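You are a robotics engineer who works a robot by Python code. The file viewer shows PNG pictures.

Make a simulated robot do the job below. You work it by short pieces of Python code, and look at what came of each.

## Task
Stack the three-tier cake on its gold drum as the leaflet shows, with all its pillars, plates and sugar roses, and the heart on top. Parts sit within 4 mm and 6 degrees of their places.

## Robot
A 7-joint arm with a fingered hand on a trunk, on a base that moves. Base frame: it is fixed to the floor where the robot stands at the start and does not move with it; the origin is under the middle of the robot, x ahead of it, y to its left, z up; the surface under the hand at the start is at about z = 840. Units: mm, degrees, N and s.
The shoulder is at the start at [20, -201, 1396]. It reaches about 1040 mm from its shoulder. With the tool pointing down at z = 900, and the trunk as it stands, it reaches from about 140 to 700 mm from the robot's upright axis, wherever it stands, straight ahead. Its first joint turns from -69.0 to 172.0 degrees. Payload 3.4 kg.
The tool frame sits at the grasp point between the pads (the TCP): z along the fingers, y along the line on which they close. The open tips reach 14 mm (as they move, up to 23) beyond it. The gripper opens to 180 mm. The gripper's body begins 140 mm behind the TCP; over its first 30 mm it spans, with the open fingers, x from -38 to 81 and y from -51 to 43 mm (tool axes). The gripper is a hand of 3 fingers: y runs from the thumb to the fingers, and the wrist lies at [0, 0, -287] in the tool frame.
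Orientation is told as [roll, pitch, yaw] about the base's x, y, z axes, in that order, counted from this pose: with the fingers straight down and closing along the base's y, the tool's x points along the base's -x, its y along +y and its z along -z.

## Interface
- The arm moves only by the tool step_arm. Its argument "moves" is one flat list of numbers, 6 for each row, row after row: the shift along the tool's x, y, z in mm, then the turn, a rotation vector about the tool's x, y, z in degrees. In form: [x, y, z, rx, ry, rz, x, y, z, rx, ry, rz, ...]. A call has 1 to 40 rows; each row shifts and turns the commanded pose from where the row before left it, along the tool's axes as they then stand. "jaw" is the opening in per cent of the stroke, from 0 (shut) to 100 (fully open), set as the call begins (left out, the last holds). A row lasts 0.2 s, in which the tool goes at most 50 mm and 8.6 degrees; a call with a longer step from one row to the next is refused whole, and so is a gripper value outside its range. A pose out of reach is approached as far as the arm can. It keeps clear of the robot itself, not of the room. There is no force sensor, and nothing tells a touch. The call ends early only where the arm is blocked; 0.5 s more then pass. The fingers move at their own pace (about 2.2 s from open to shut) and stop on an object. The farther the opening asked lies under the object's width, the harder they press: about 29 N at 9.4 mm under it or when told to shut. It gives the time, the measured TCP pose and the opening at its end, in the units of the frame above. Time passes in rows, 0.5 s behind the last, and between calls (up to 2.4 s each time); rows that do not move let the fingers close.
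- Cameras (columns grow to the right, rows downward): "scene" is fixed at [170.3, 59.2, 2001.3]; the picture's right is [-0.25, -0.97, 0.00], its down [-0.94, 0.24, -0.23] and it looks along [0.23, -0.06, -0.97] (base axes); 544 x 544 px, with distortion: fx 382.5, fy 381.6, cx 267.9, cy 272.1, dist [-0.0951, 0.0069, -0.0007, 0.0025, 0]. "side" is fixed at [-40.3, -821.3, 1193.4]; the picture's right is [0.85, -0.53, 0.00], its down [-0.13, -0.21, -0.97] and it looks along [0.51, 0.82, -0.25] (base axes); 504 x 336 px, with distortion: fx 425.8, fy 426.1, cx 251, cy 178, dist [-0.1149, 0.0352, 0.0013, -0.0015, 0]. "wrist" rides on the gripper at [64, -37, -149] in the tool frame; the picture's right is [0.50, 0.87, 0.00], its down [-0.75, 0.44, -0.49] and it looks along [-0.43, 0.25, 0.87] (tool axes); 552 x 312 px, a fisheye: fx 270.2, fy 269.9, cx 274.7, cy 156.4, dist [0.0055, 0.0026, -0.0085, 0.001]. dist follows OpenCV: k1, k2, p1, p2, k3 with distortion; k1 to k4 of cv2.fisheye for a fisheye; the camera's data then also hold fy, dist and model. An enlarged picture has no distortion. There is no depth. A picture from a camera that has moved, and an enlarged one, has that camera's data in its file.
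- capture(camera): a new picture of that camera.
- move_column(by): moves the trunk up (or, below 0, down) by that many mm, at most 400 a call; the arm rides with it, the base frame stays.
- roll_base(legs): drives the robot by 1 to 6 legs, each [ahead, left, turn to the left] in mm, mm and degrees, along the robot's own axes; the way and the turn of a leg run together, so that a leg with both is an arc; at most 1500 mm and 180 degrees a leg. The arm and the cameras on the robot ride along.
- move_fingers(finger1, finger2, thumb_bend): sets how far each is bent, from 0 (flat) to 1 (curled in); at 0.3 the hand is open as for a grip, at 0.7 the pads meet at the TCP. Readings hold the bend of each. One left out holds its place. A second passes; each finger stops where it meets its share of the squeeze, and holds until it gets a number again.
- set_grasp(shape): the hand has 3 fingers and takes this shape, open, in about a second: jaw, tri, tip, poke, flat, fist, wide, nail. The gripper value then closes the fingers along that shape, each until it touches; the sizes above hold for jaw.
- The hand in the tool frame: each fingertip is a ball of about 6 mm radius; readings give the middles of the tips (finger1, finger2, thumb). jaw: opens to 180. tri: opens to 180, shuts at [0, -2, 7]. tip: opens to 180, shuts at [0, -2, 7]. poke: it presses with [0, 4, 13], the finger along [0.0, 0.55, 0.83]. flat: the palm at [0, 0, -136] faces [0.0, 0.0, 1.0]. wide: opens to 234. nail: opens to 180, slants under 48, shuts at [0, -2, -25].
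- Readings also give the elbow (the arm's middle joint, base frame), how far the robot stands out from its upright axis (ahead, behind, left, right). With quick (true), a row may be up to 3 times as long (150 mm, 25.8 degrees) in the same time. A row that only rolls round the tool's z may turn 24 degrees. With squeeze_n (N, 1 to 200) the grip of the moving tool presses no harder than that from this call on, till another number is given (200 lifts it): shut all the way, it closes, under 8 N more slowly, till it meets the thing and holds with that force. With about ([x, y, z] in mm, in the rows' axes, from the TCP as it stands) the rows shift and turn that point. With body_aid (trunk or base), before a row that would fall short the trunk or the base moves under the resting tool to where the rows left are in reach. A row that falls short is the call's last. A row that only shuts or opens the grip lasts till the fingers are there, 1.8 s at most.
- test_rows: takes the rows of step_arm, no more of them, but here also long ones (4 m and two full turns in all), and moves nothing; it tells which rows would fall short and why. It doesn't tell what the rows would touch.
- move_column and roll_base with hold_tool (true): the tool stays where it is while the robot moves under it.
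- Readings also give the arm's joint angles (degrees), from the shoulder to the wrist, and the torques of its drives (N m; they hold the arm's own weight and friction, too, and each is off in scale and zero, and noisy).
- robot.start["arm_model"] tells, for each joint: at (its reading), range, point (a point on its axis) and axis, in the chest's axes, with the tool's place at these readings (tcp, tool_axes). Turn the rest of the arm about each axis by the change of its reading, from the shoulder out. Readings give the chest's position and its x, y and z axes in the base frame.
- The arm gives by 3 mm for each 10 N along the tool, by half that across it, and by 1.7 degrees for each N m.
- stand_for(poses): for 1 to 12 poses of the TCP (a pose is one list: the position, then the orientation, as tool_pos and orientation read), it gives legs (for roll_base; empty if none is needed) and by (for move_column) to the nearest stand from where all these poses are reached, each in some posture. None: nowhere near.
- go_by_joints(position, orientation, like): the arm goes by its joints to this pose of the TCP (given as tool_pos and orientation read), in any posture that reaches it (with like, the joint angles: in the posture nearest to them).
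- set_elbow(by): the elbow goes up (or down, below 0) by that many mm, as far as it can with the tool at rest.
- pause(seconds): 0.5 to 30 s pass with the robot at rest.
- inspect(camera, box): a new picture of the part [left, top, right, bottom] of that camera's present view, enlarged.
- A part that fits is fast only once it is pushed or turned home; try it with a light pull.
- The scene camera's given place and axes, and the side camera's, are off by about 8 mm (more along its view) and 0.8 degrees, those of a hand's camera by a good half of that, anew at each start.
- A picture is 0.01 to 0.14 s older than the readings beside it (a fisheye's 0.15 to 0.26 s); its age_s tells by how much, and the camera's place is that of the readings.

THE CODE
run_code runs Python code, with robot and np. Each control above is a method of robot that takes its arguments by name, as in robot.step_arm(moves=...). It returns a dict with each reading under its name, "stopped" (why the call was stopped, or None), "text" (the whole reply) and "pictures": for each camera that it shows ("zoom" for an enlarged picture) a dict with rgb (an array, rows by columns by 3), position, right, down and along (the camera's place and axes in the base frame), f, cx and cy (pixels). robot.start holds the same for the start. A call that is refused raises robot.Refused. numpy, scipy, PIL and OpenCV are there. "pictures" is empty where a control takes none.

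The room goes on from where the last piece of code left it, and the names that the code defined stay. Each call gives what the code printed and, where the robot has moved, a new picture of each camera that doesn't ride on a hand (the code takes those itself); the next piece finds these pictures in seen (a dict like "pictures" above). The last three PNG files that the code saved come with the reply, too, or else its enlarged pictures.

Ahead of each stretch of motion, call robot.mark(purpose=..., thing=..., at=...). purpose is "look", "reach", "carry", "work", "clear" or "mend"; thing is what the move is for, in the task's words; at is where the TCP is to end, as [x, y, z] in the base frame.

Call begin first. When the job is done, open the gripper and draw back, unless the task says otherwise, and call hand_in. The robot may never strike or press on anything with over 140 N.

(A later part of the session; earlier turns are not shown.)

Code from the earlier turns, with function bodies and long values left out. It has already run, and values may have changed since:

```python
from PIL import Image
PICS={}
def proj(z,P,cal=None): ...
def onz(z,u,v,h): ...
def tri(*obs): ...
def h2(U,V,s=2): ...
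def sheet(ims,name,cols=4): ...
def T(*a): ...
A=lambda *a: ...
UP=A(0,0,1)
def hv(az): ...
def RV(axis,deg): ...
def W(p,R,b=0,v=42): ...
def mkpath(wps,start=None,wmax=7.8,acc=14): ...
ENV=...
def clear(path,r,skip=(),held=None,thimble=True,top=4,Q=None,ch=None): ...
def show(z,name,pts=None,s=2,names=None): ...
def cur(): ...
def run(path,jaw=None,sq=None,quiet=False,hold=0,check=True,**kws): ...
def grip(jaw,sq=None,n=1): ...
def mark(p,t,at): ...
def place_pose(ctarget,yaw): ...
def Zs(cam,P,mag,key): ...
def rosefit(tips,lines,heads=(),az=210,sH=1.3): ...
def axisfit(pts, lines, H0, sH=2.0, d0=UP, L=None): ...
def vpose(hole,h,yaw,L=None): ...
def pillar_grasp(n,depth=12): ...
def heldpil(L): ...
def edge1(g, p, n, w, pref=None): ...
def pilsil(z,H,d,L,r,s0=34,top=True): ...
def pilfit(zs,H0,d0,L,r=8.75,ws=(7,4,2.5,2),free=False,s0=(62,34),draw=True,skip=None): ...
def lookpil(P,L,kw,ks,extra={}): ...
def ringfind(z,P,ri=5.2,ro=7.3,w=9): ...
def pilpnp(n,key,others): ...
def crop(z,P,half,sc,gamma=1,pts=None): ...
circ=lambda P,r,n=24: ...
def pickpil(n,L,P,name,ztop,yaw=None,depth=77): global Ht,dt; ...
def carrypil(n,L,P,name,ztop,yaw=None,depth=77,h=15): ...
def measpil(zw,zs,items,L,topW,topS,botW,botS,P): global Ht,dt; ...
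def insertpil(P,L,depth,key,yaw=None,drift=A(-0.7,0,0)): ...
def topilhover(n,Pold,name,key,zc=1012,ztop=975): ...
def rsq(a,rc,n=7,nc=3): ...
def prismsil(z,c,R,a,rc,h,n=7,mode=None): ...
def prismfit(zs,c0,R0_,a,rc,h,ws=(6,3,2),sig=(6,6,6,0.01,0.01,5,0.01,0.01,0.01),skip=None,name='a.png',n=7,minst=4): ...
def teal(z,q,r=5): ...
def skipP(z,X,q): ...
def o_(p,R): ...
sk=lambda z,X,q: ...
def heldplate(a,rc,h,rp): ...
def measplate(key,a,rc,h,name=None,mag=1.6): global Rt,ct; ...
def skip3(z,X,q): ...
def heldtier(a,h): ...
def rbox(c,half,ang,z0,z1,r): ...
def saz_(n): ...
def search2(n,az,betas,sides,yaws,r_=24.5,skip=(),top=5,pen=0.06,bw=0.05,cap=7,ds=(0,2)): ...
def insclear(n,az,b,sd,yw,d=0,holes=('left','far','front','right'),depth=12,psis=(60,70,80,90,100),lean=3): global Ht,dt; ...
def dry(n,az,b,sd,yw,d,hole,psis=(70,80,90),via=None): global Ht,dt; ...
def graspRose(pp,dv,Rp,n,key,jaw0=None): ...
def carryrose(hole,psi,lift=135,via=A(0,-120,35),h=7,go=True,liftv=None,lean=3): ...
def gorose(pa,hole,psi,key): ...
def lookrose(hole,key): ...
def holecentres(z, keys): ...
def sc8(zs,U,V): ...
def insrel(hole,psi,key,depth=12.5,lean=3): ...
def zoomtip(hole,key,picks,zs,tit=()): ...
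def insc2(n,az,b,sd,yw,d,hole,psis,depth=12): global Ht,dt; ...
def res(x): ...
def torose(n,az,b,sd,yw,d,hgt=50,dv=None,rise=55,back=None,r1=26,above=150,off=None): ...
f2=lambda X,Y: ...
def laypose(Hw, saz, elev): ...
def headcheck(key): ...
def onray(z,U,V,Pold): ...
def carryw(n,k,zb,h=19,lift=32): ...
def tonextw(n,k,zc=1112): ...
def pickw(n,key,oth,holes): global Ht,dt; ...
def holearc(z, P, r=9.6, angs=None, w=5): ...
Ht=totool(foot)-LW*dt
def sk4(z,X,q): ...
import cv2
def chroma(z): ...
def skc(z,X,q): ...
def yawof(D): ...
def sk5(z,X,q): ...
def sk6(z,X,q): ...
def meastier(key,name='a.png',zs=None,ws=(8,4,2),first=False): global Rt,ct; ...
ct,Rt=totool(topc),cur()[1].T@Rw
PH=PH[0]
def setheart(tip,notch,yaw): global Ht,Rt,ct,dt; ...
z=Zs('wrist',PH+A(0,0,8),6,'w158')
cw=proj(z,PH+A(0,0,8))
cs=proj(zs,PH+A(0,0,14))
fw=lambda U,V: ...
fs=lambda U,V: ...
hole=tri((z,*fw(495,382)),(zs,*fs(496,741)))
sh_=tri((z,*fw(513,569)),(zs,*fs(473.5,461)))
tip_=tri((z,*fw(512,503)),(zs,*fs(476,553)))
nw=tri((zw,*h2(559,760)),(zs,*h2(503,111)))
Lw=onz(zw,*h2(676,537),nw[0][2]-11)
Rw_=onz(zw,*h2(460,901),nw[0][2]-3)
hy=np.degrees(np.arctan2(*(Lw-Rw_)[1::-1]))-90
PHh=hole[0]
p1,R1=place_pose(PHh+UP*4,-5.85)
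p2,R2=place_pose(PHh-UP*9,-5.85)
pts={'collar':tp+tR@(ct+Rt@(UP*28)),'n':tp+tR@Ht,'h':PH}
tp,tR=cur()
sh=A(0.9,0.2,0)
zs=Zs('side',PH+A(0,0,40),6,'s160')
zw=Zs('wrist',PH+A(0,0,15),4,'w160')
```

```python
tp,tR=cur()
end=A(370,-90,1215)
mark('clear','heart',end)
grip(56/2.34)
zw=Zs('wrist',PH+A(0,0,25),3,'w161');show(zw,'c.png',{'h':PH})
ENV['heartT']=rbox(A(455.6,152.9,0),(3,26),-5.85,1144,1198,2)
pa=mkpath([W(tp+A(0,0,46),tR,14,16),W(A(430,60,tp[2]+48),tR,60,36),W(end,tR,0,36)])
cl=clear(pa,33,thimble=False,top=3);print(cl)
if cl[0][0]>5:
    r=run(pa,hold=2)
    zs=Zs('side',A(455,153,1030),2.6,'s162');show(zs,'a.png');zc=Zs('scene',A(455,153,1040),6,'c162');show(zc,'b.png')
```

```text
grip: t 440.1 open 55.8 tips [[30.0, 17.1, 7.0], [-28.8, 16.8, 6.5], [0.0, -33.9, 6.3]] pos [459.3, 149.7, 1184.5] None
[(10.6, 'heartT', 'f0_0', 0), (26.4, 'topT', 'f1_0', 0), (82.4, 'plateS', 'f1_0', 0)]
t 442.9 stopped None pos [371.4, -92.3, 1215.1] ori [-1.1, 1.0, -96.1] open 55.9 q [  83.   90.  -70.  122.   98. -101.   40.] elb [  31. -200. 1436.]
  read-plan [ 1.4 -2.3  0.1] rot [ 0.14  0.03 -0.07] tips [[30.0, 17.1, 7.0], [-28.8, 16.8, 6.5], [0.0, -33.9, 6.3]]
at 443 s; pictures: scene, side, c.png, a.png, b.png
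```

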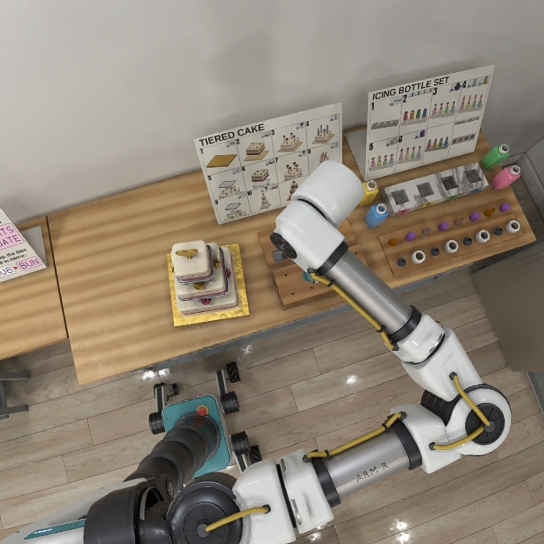

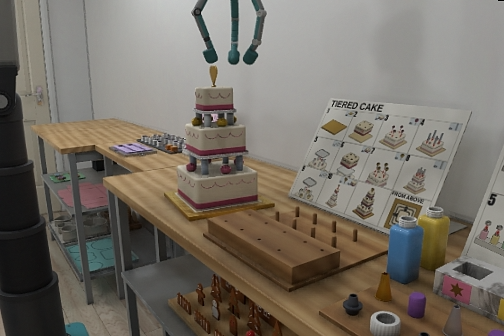

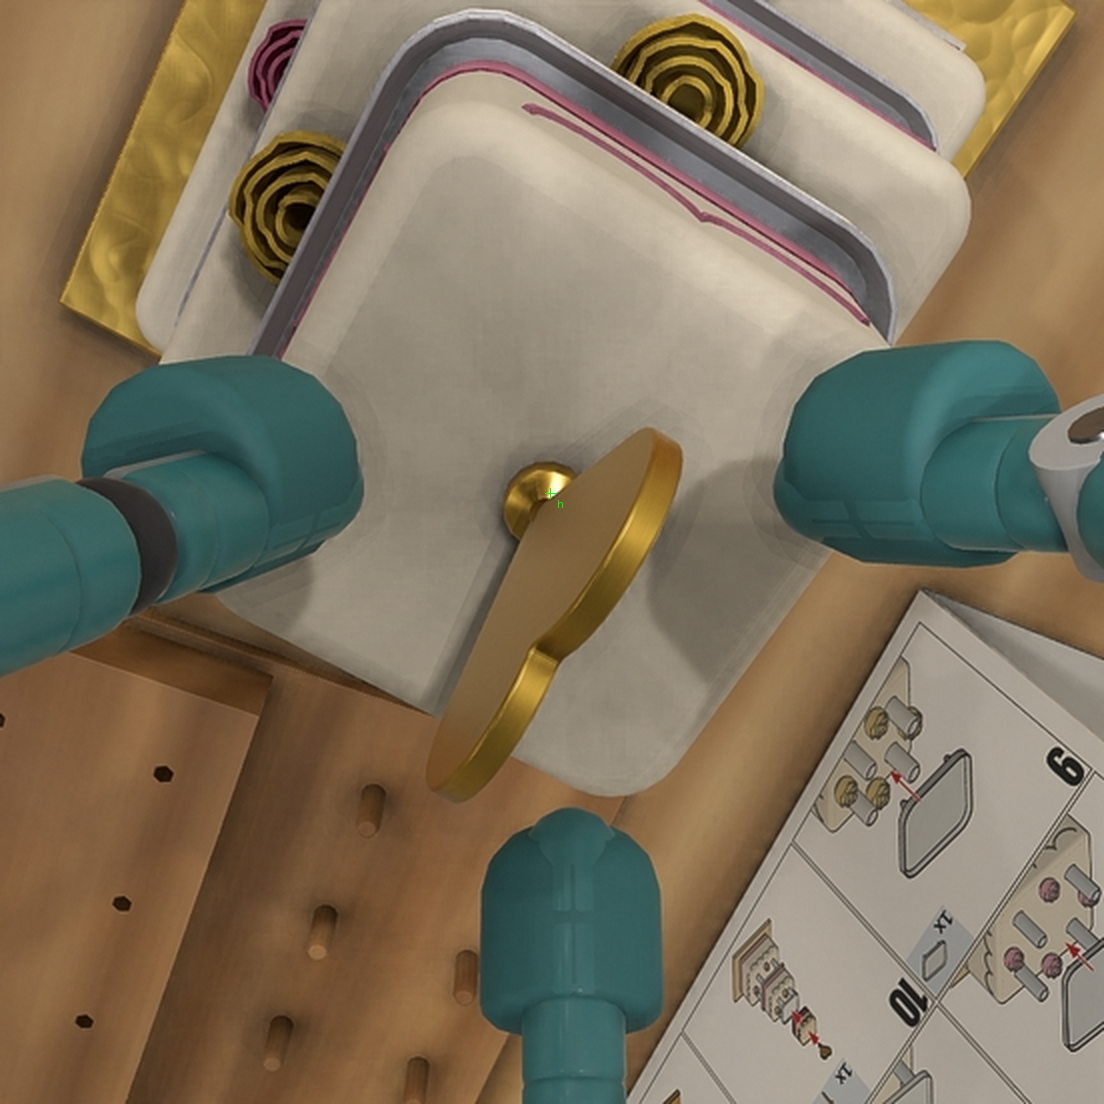

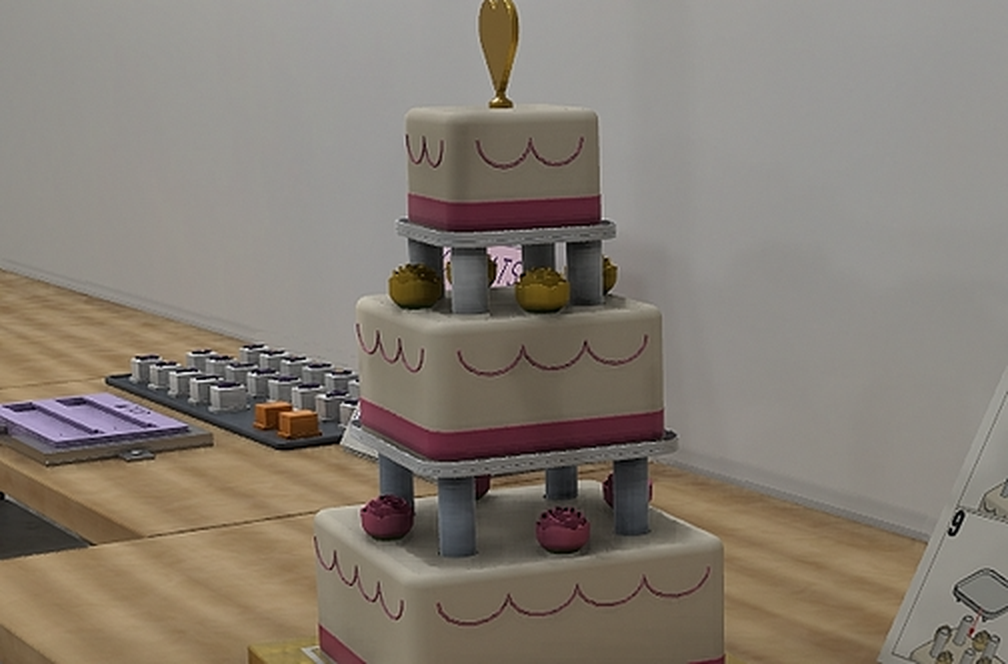

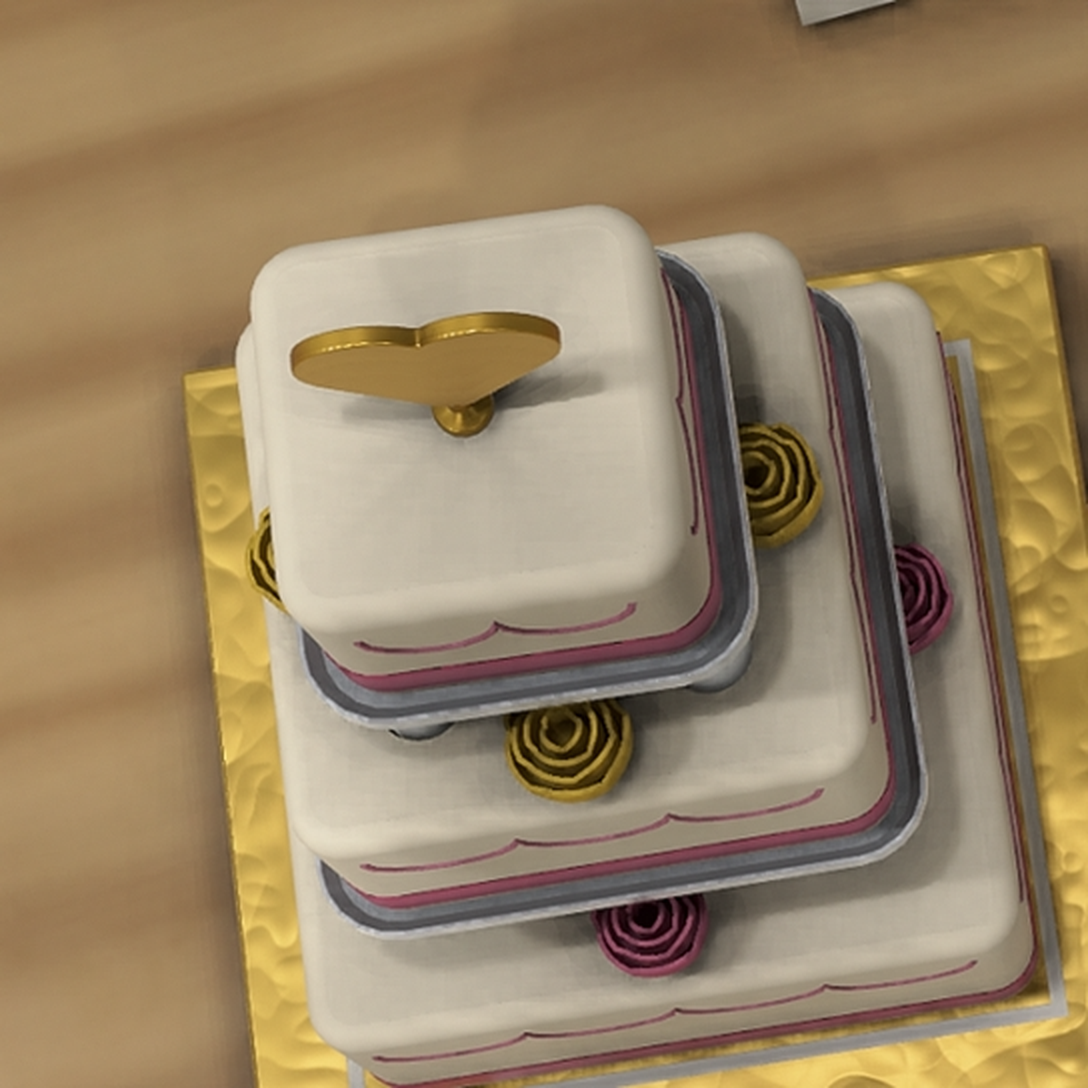

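```python
c0=A(454.75,153.37,0);Rd=RV(UP,-5.9)
zc=PICS['c162'];zw=PICS['w161']
Lw=onz(zw,*h2(667,431),1180.7);Rw_=onz(zw,*h2(442,798),1188.7);print('heart yaw wrist',np.degrees(np.arctan2(*(Lw-Rw_)[1::-1]))-90)
Lw=onz(zc,*h2(290,360),1182);Rw_=onz(zc,*h2(561,335),1182);print('heart yaw scene',np.degrees(np.arctan2(*(Lw-Rw_)[1::-1]))-90)
zs1=Zs('side',A(455,153,1135),6,'s163');zs2=Zs('side',A(455,153,1020),6,'s164');zs3=Zs('side',A(455,153,915),5,'s165')
def ring(a,rc,z): return [c0+Rd@x+UP*z for x in rsq(a,rc,9,3)[0]]
roses=[c0+Rd@(hv(90*i)*48.1)+UP*1058.6 for i in range(4)]
pil=[c0+Rd@(hv(45+90*i)*44)+UP*1066 for i in range(4)]
pts=[((0,255,0),ring(46.9,18.2,1088.1)+ring(69.4,18.3,982)),((0,255,255),[c0+UP*1144,c0+UP*1192]+roses+pil)]
sheet([crop(zs1,c0+UP*1135,165,2.3,pts=pts),crop(zs2,c0+UP*1020,165,2.3,pts=pts),crop(zs3,c0+UP*915,165,2.3,pts=pts),crop(zc,c0+UP*1040,200,1.9,pts=pts)],'a.png',2)
s0=robot.start['pictures']['scene']['rgb'];s1=robot.capture(camera='scene')['pictures']['scene']['rgb']
Image.fromarray(np.hstack([s0,s1])).resize((1632,816),Image.LANCZOS).save('b.png')
s0=robot.start['pictures']['side']['rgb'];s1=robot.capture(camera='side')['pictures']['side']['rgb']
Image.fromarray(np.vstack([s0,s1])).resize((1008,1344),Image.LANCZOS).save('c.png')
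print('notch',T(('c162',417,338),('s163',*((proj(zs1,c0+UP*1192)+.5)*2-.5))))
```

```text
heart yaw wrist -7.201439039598412
heart yaw scene -9.390424504123217
notch (array([ 454.76,  151.88, 1192.17]), array([0.7, 0.7]))
at 443 s; pictures: a.png, b.png, c.png
```

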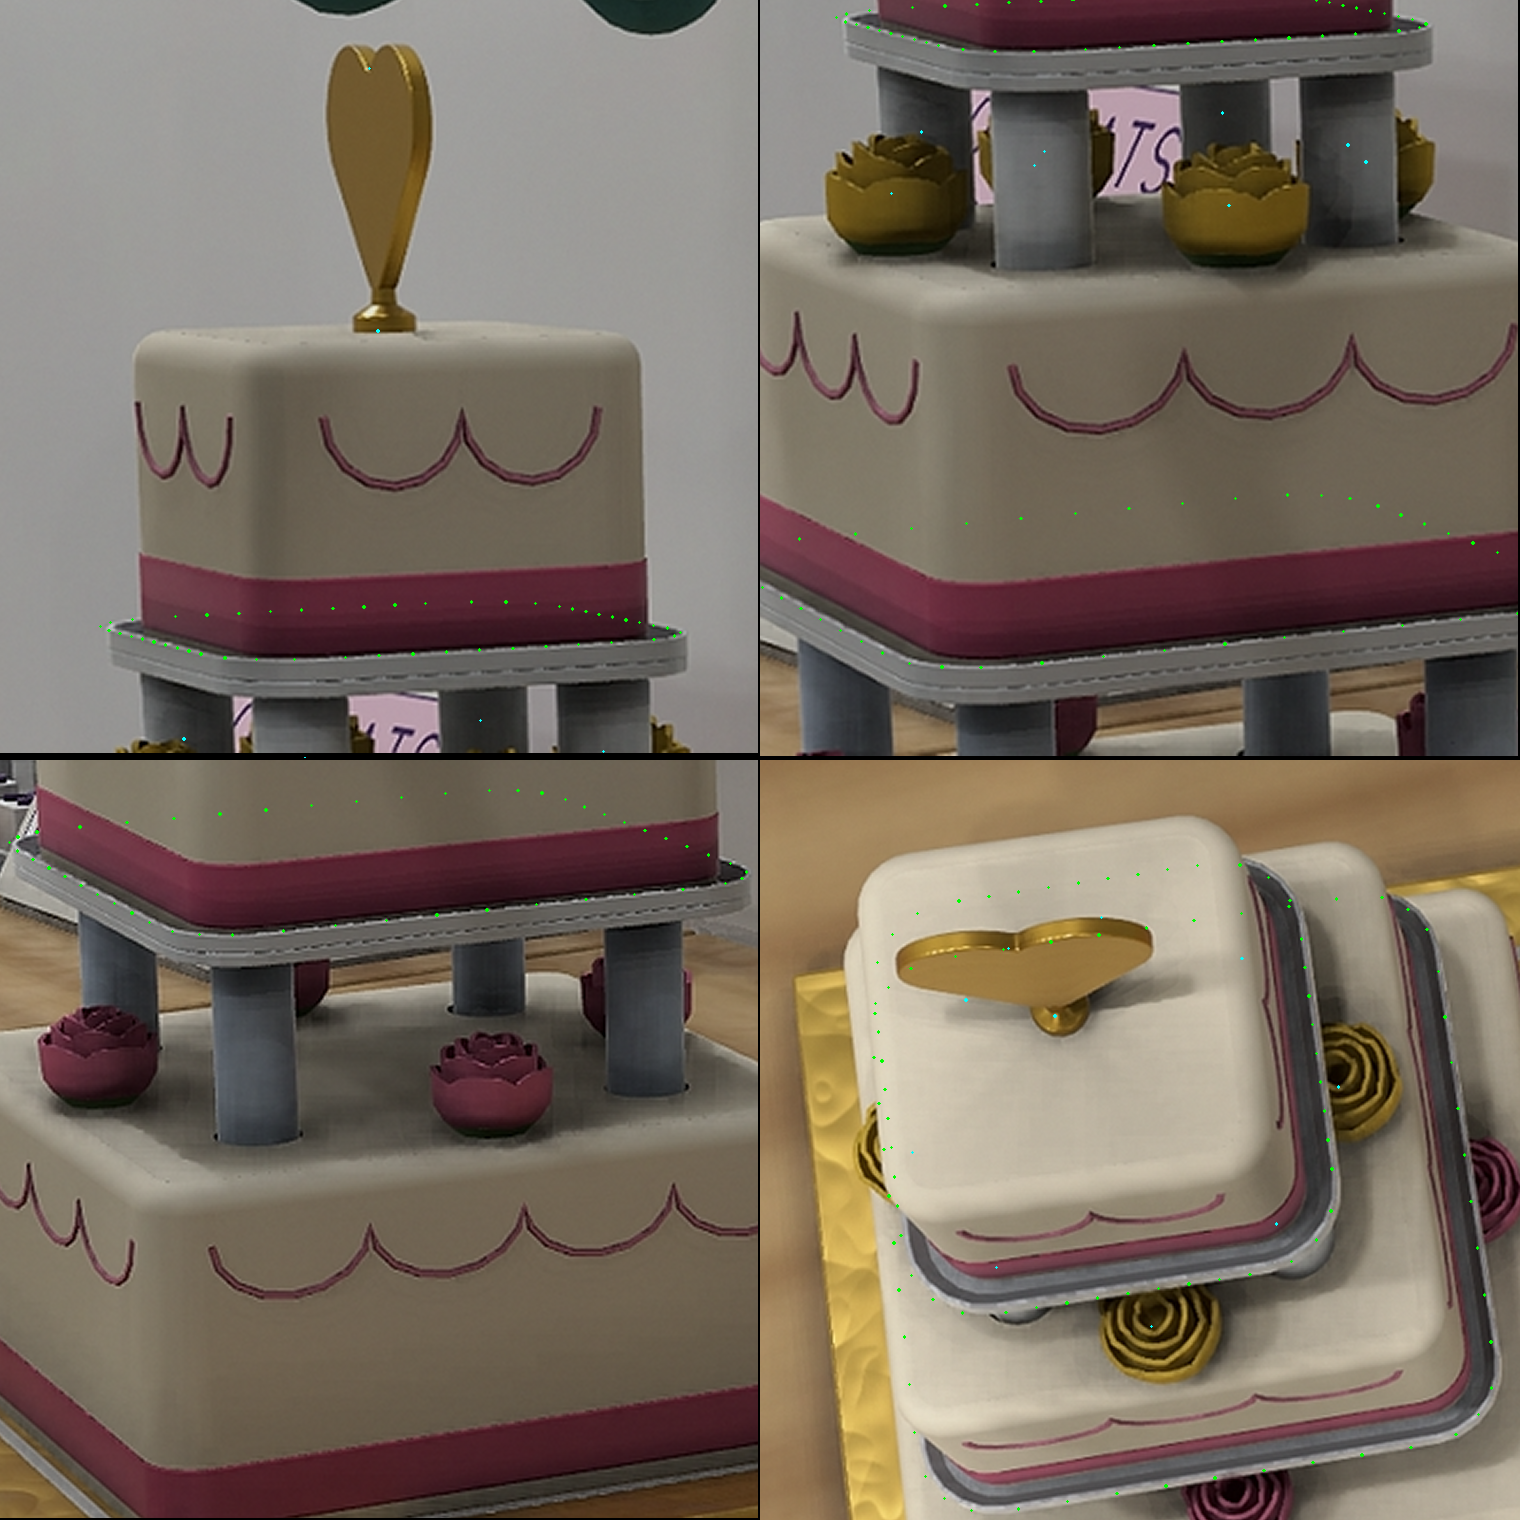

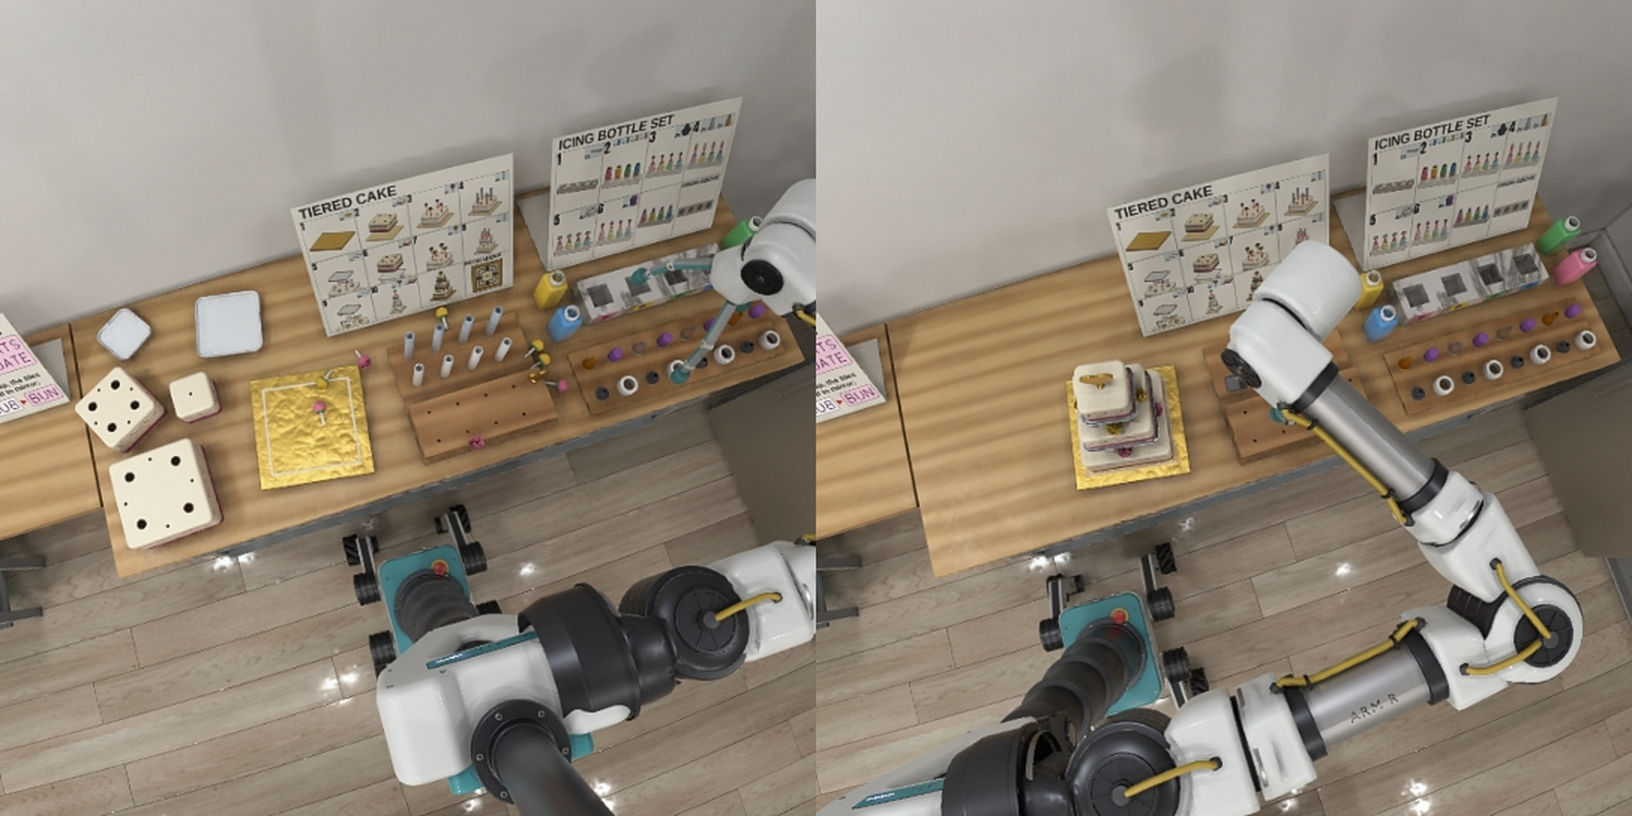

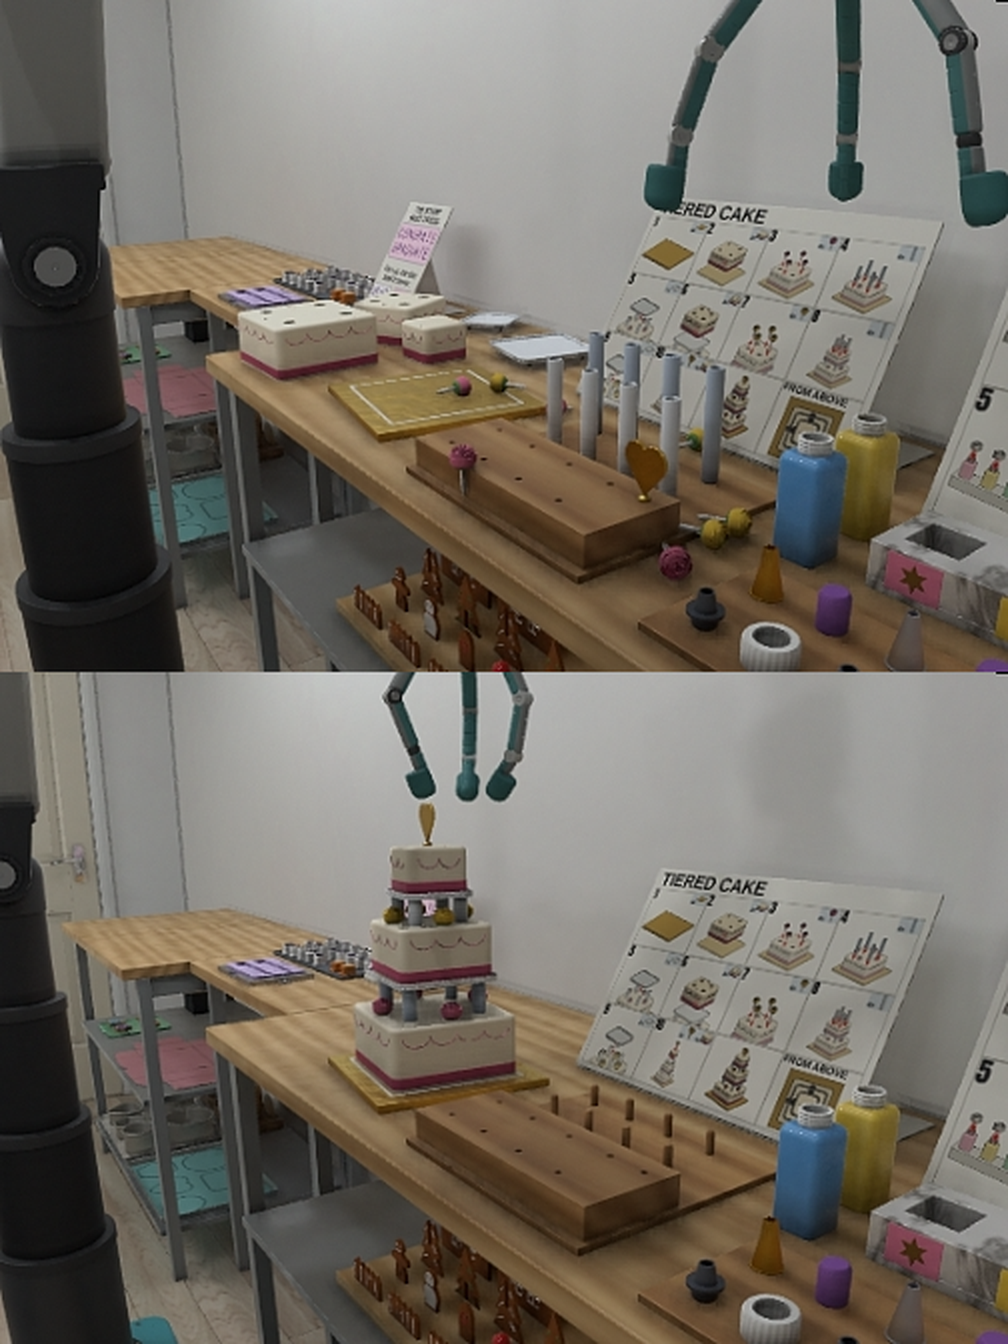

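```python
a=Zs('side',A(455,153,1120),5,'s166');robot.pause(seconds=3);b=Zs('side',A(455,153,1120),5,'s167')
print(cv2.phaseCorrelate(a['rgb'][60:,130:380].astype(np.float32).mean(2),b['rgb'][60:,130:380].astype(np.float32).mean(2)))
show(b,'a.png')
```

```text
((0.007531033044017477, 0.012973728589201983), 0.9926081518067253)
at 446 s; pictures: scene, side, a.png
```

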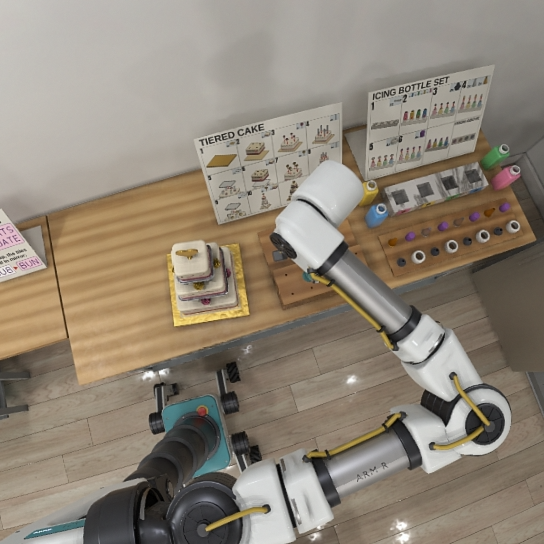

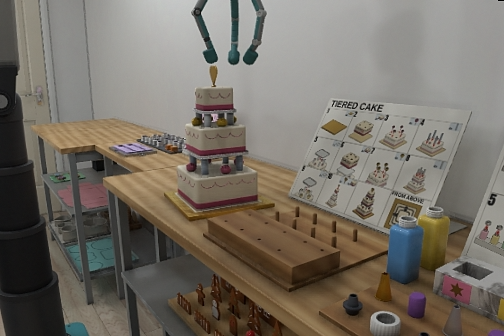

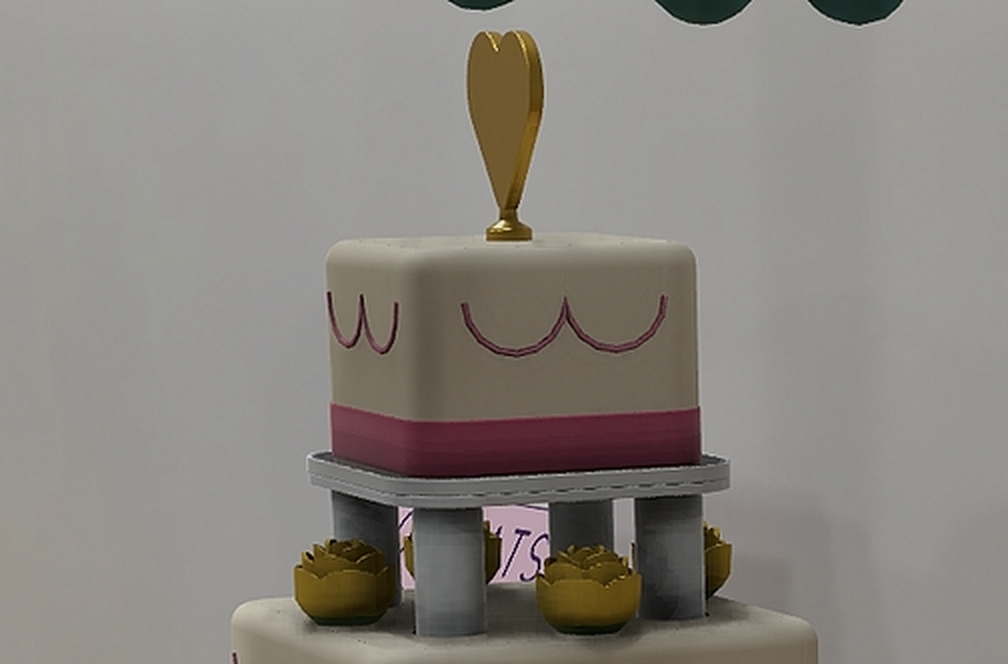

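Request:
hand_in()

```text
Handed in.
```

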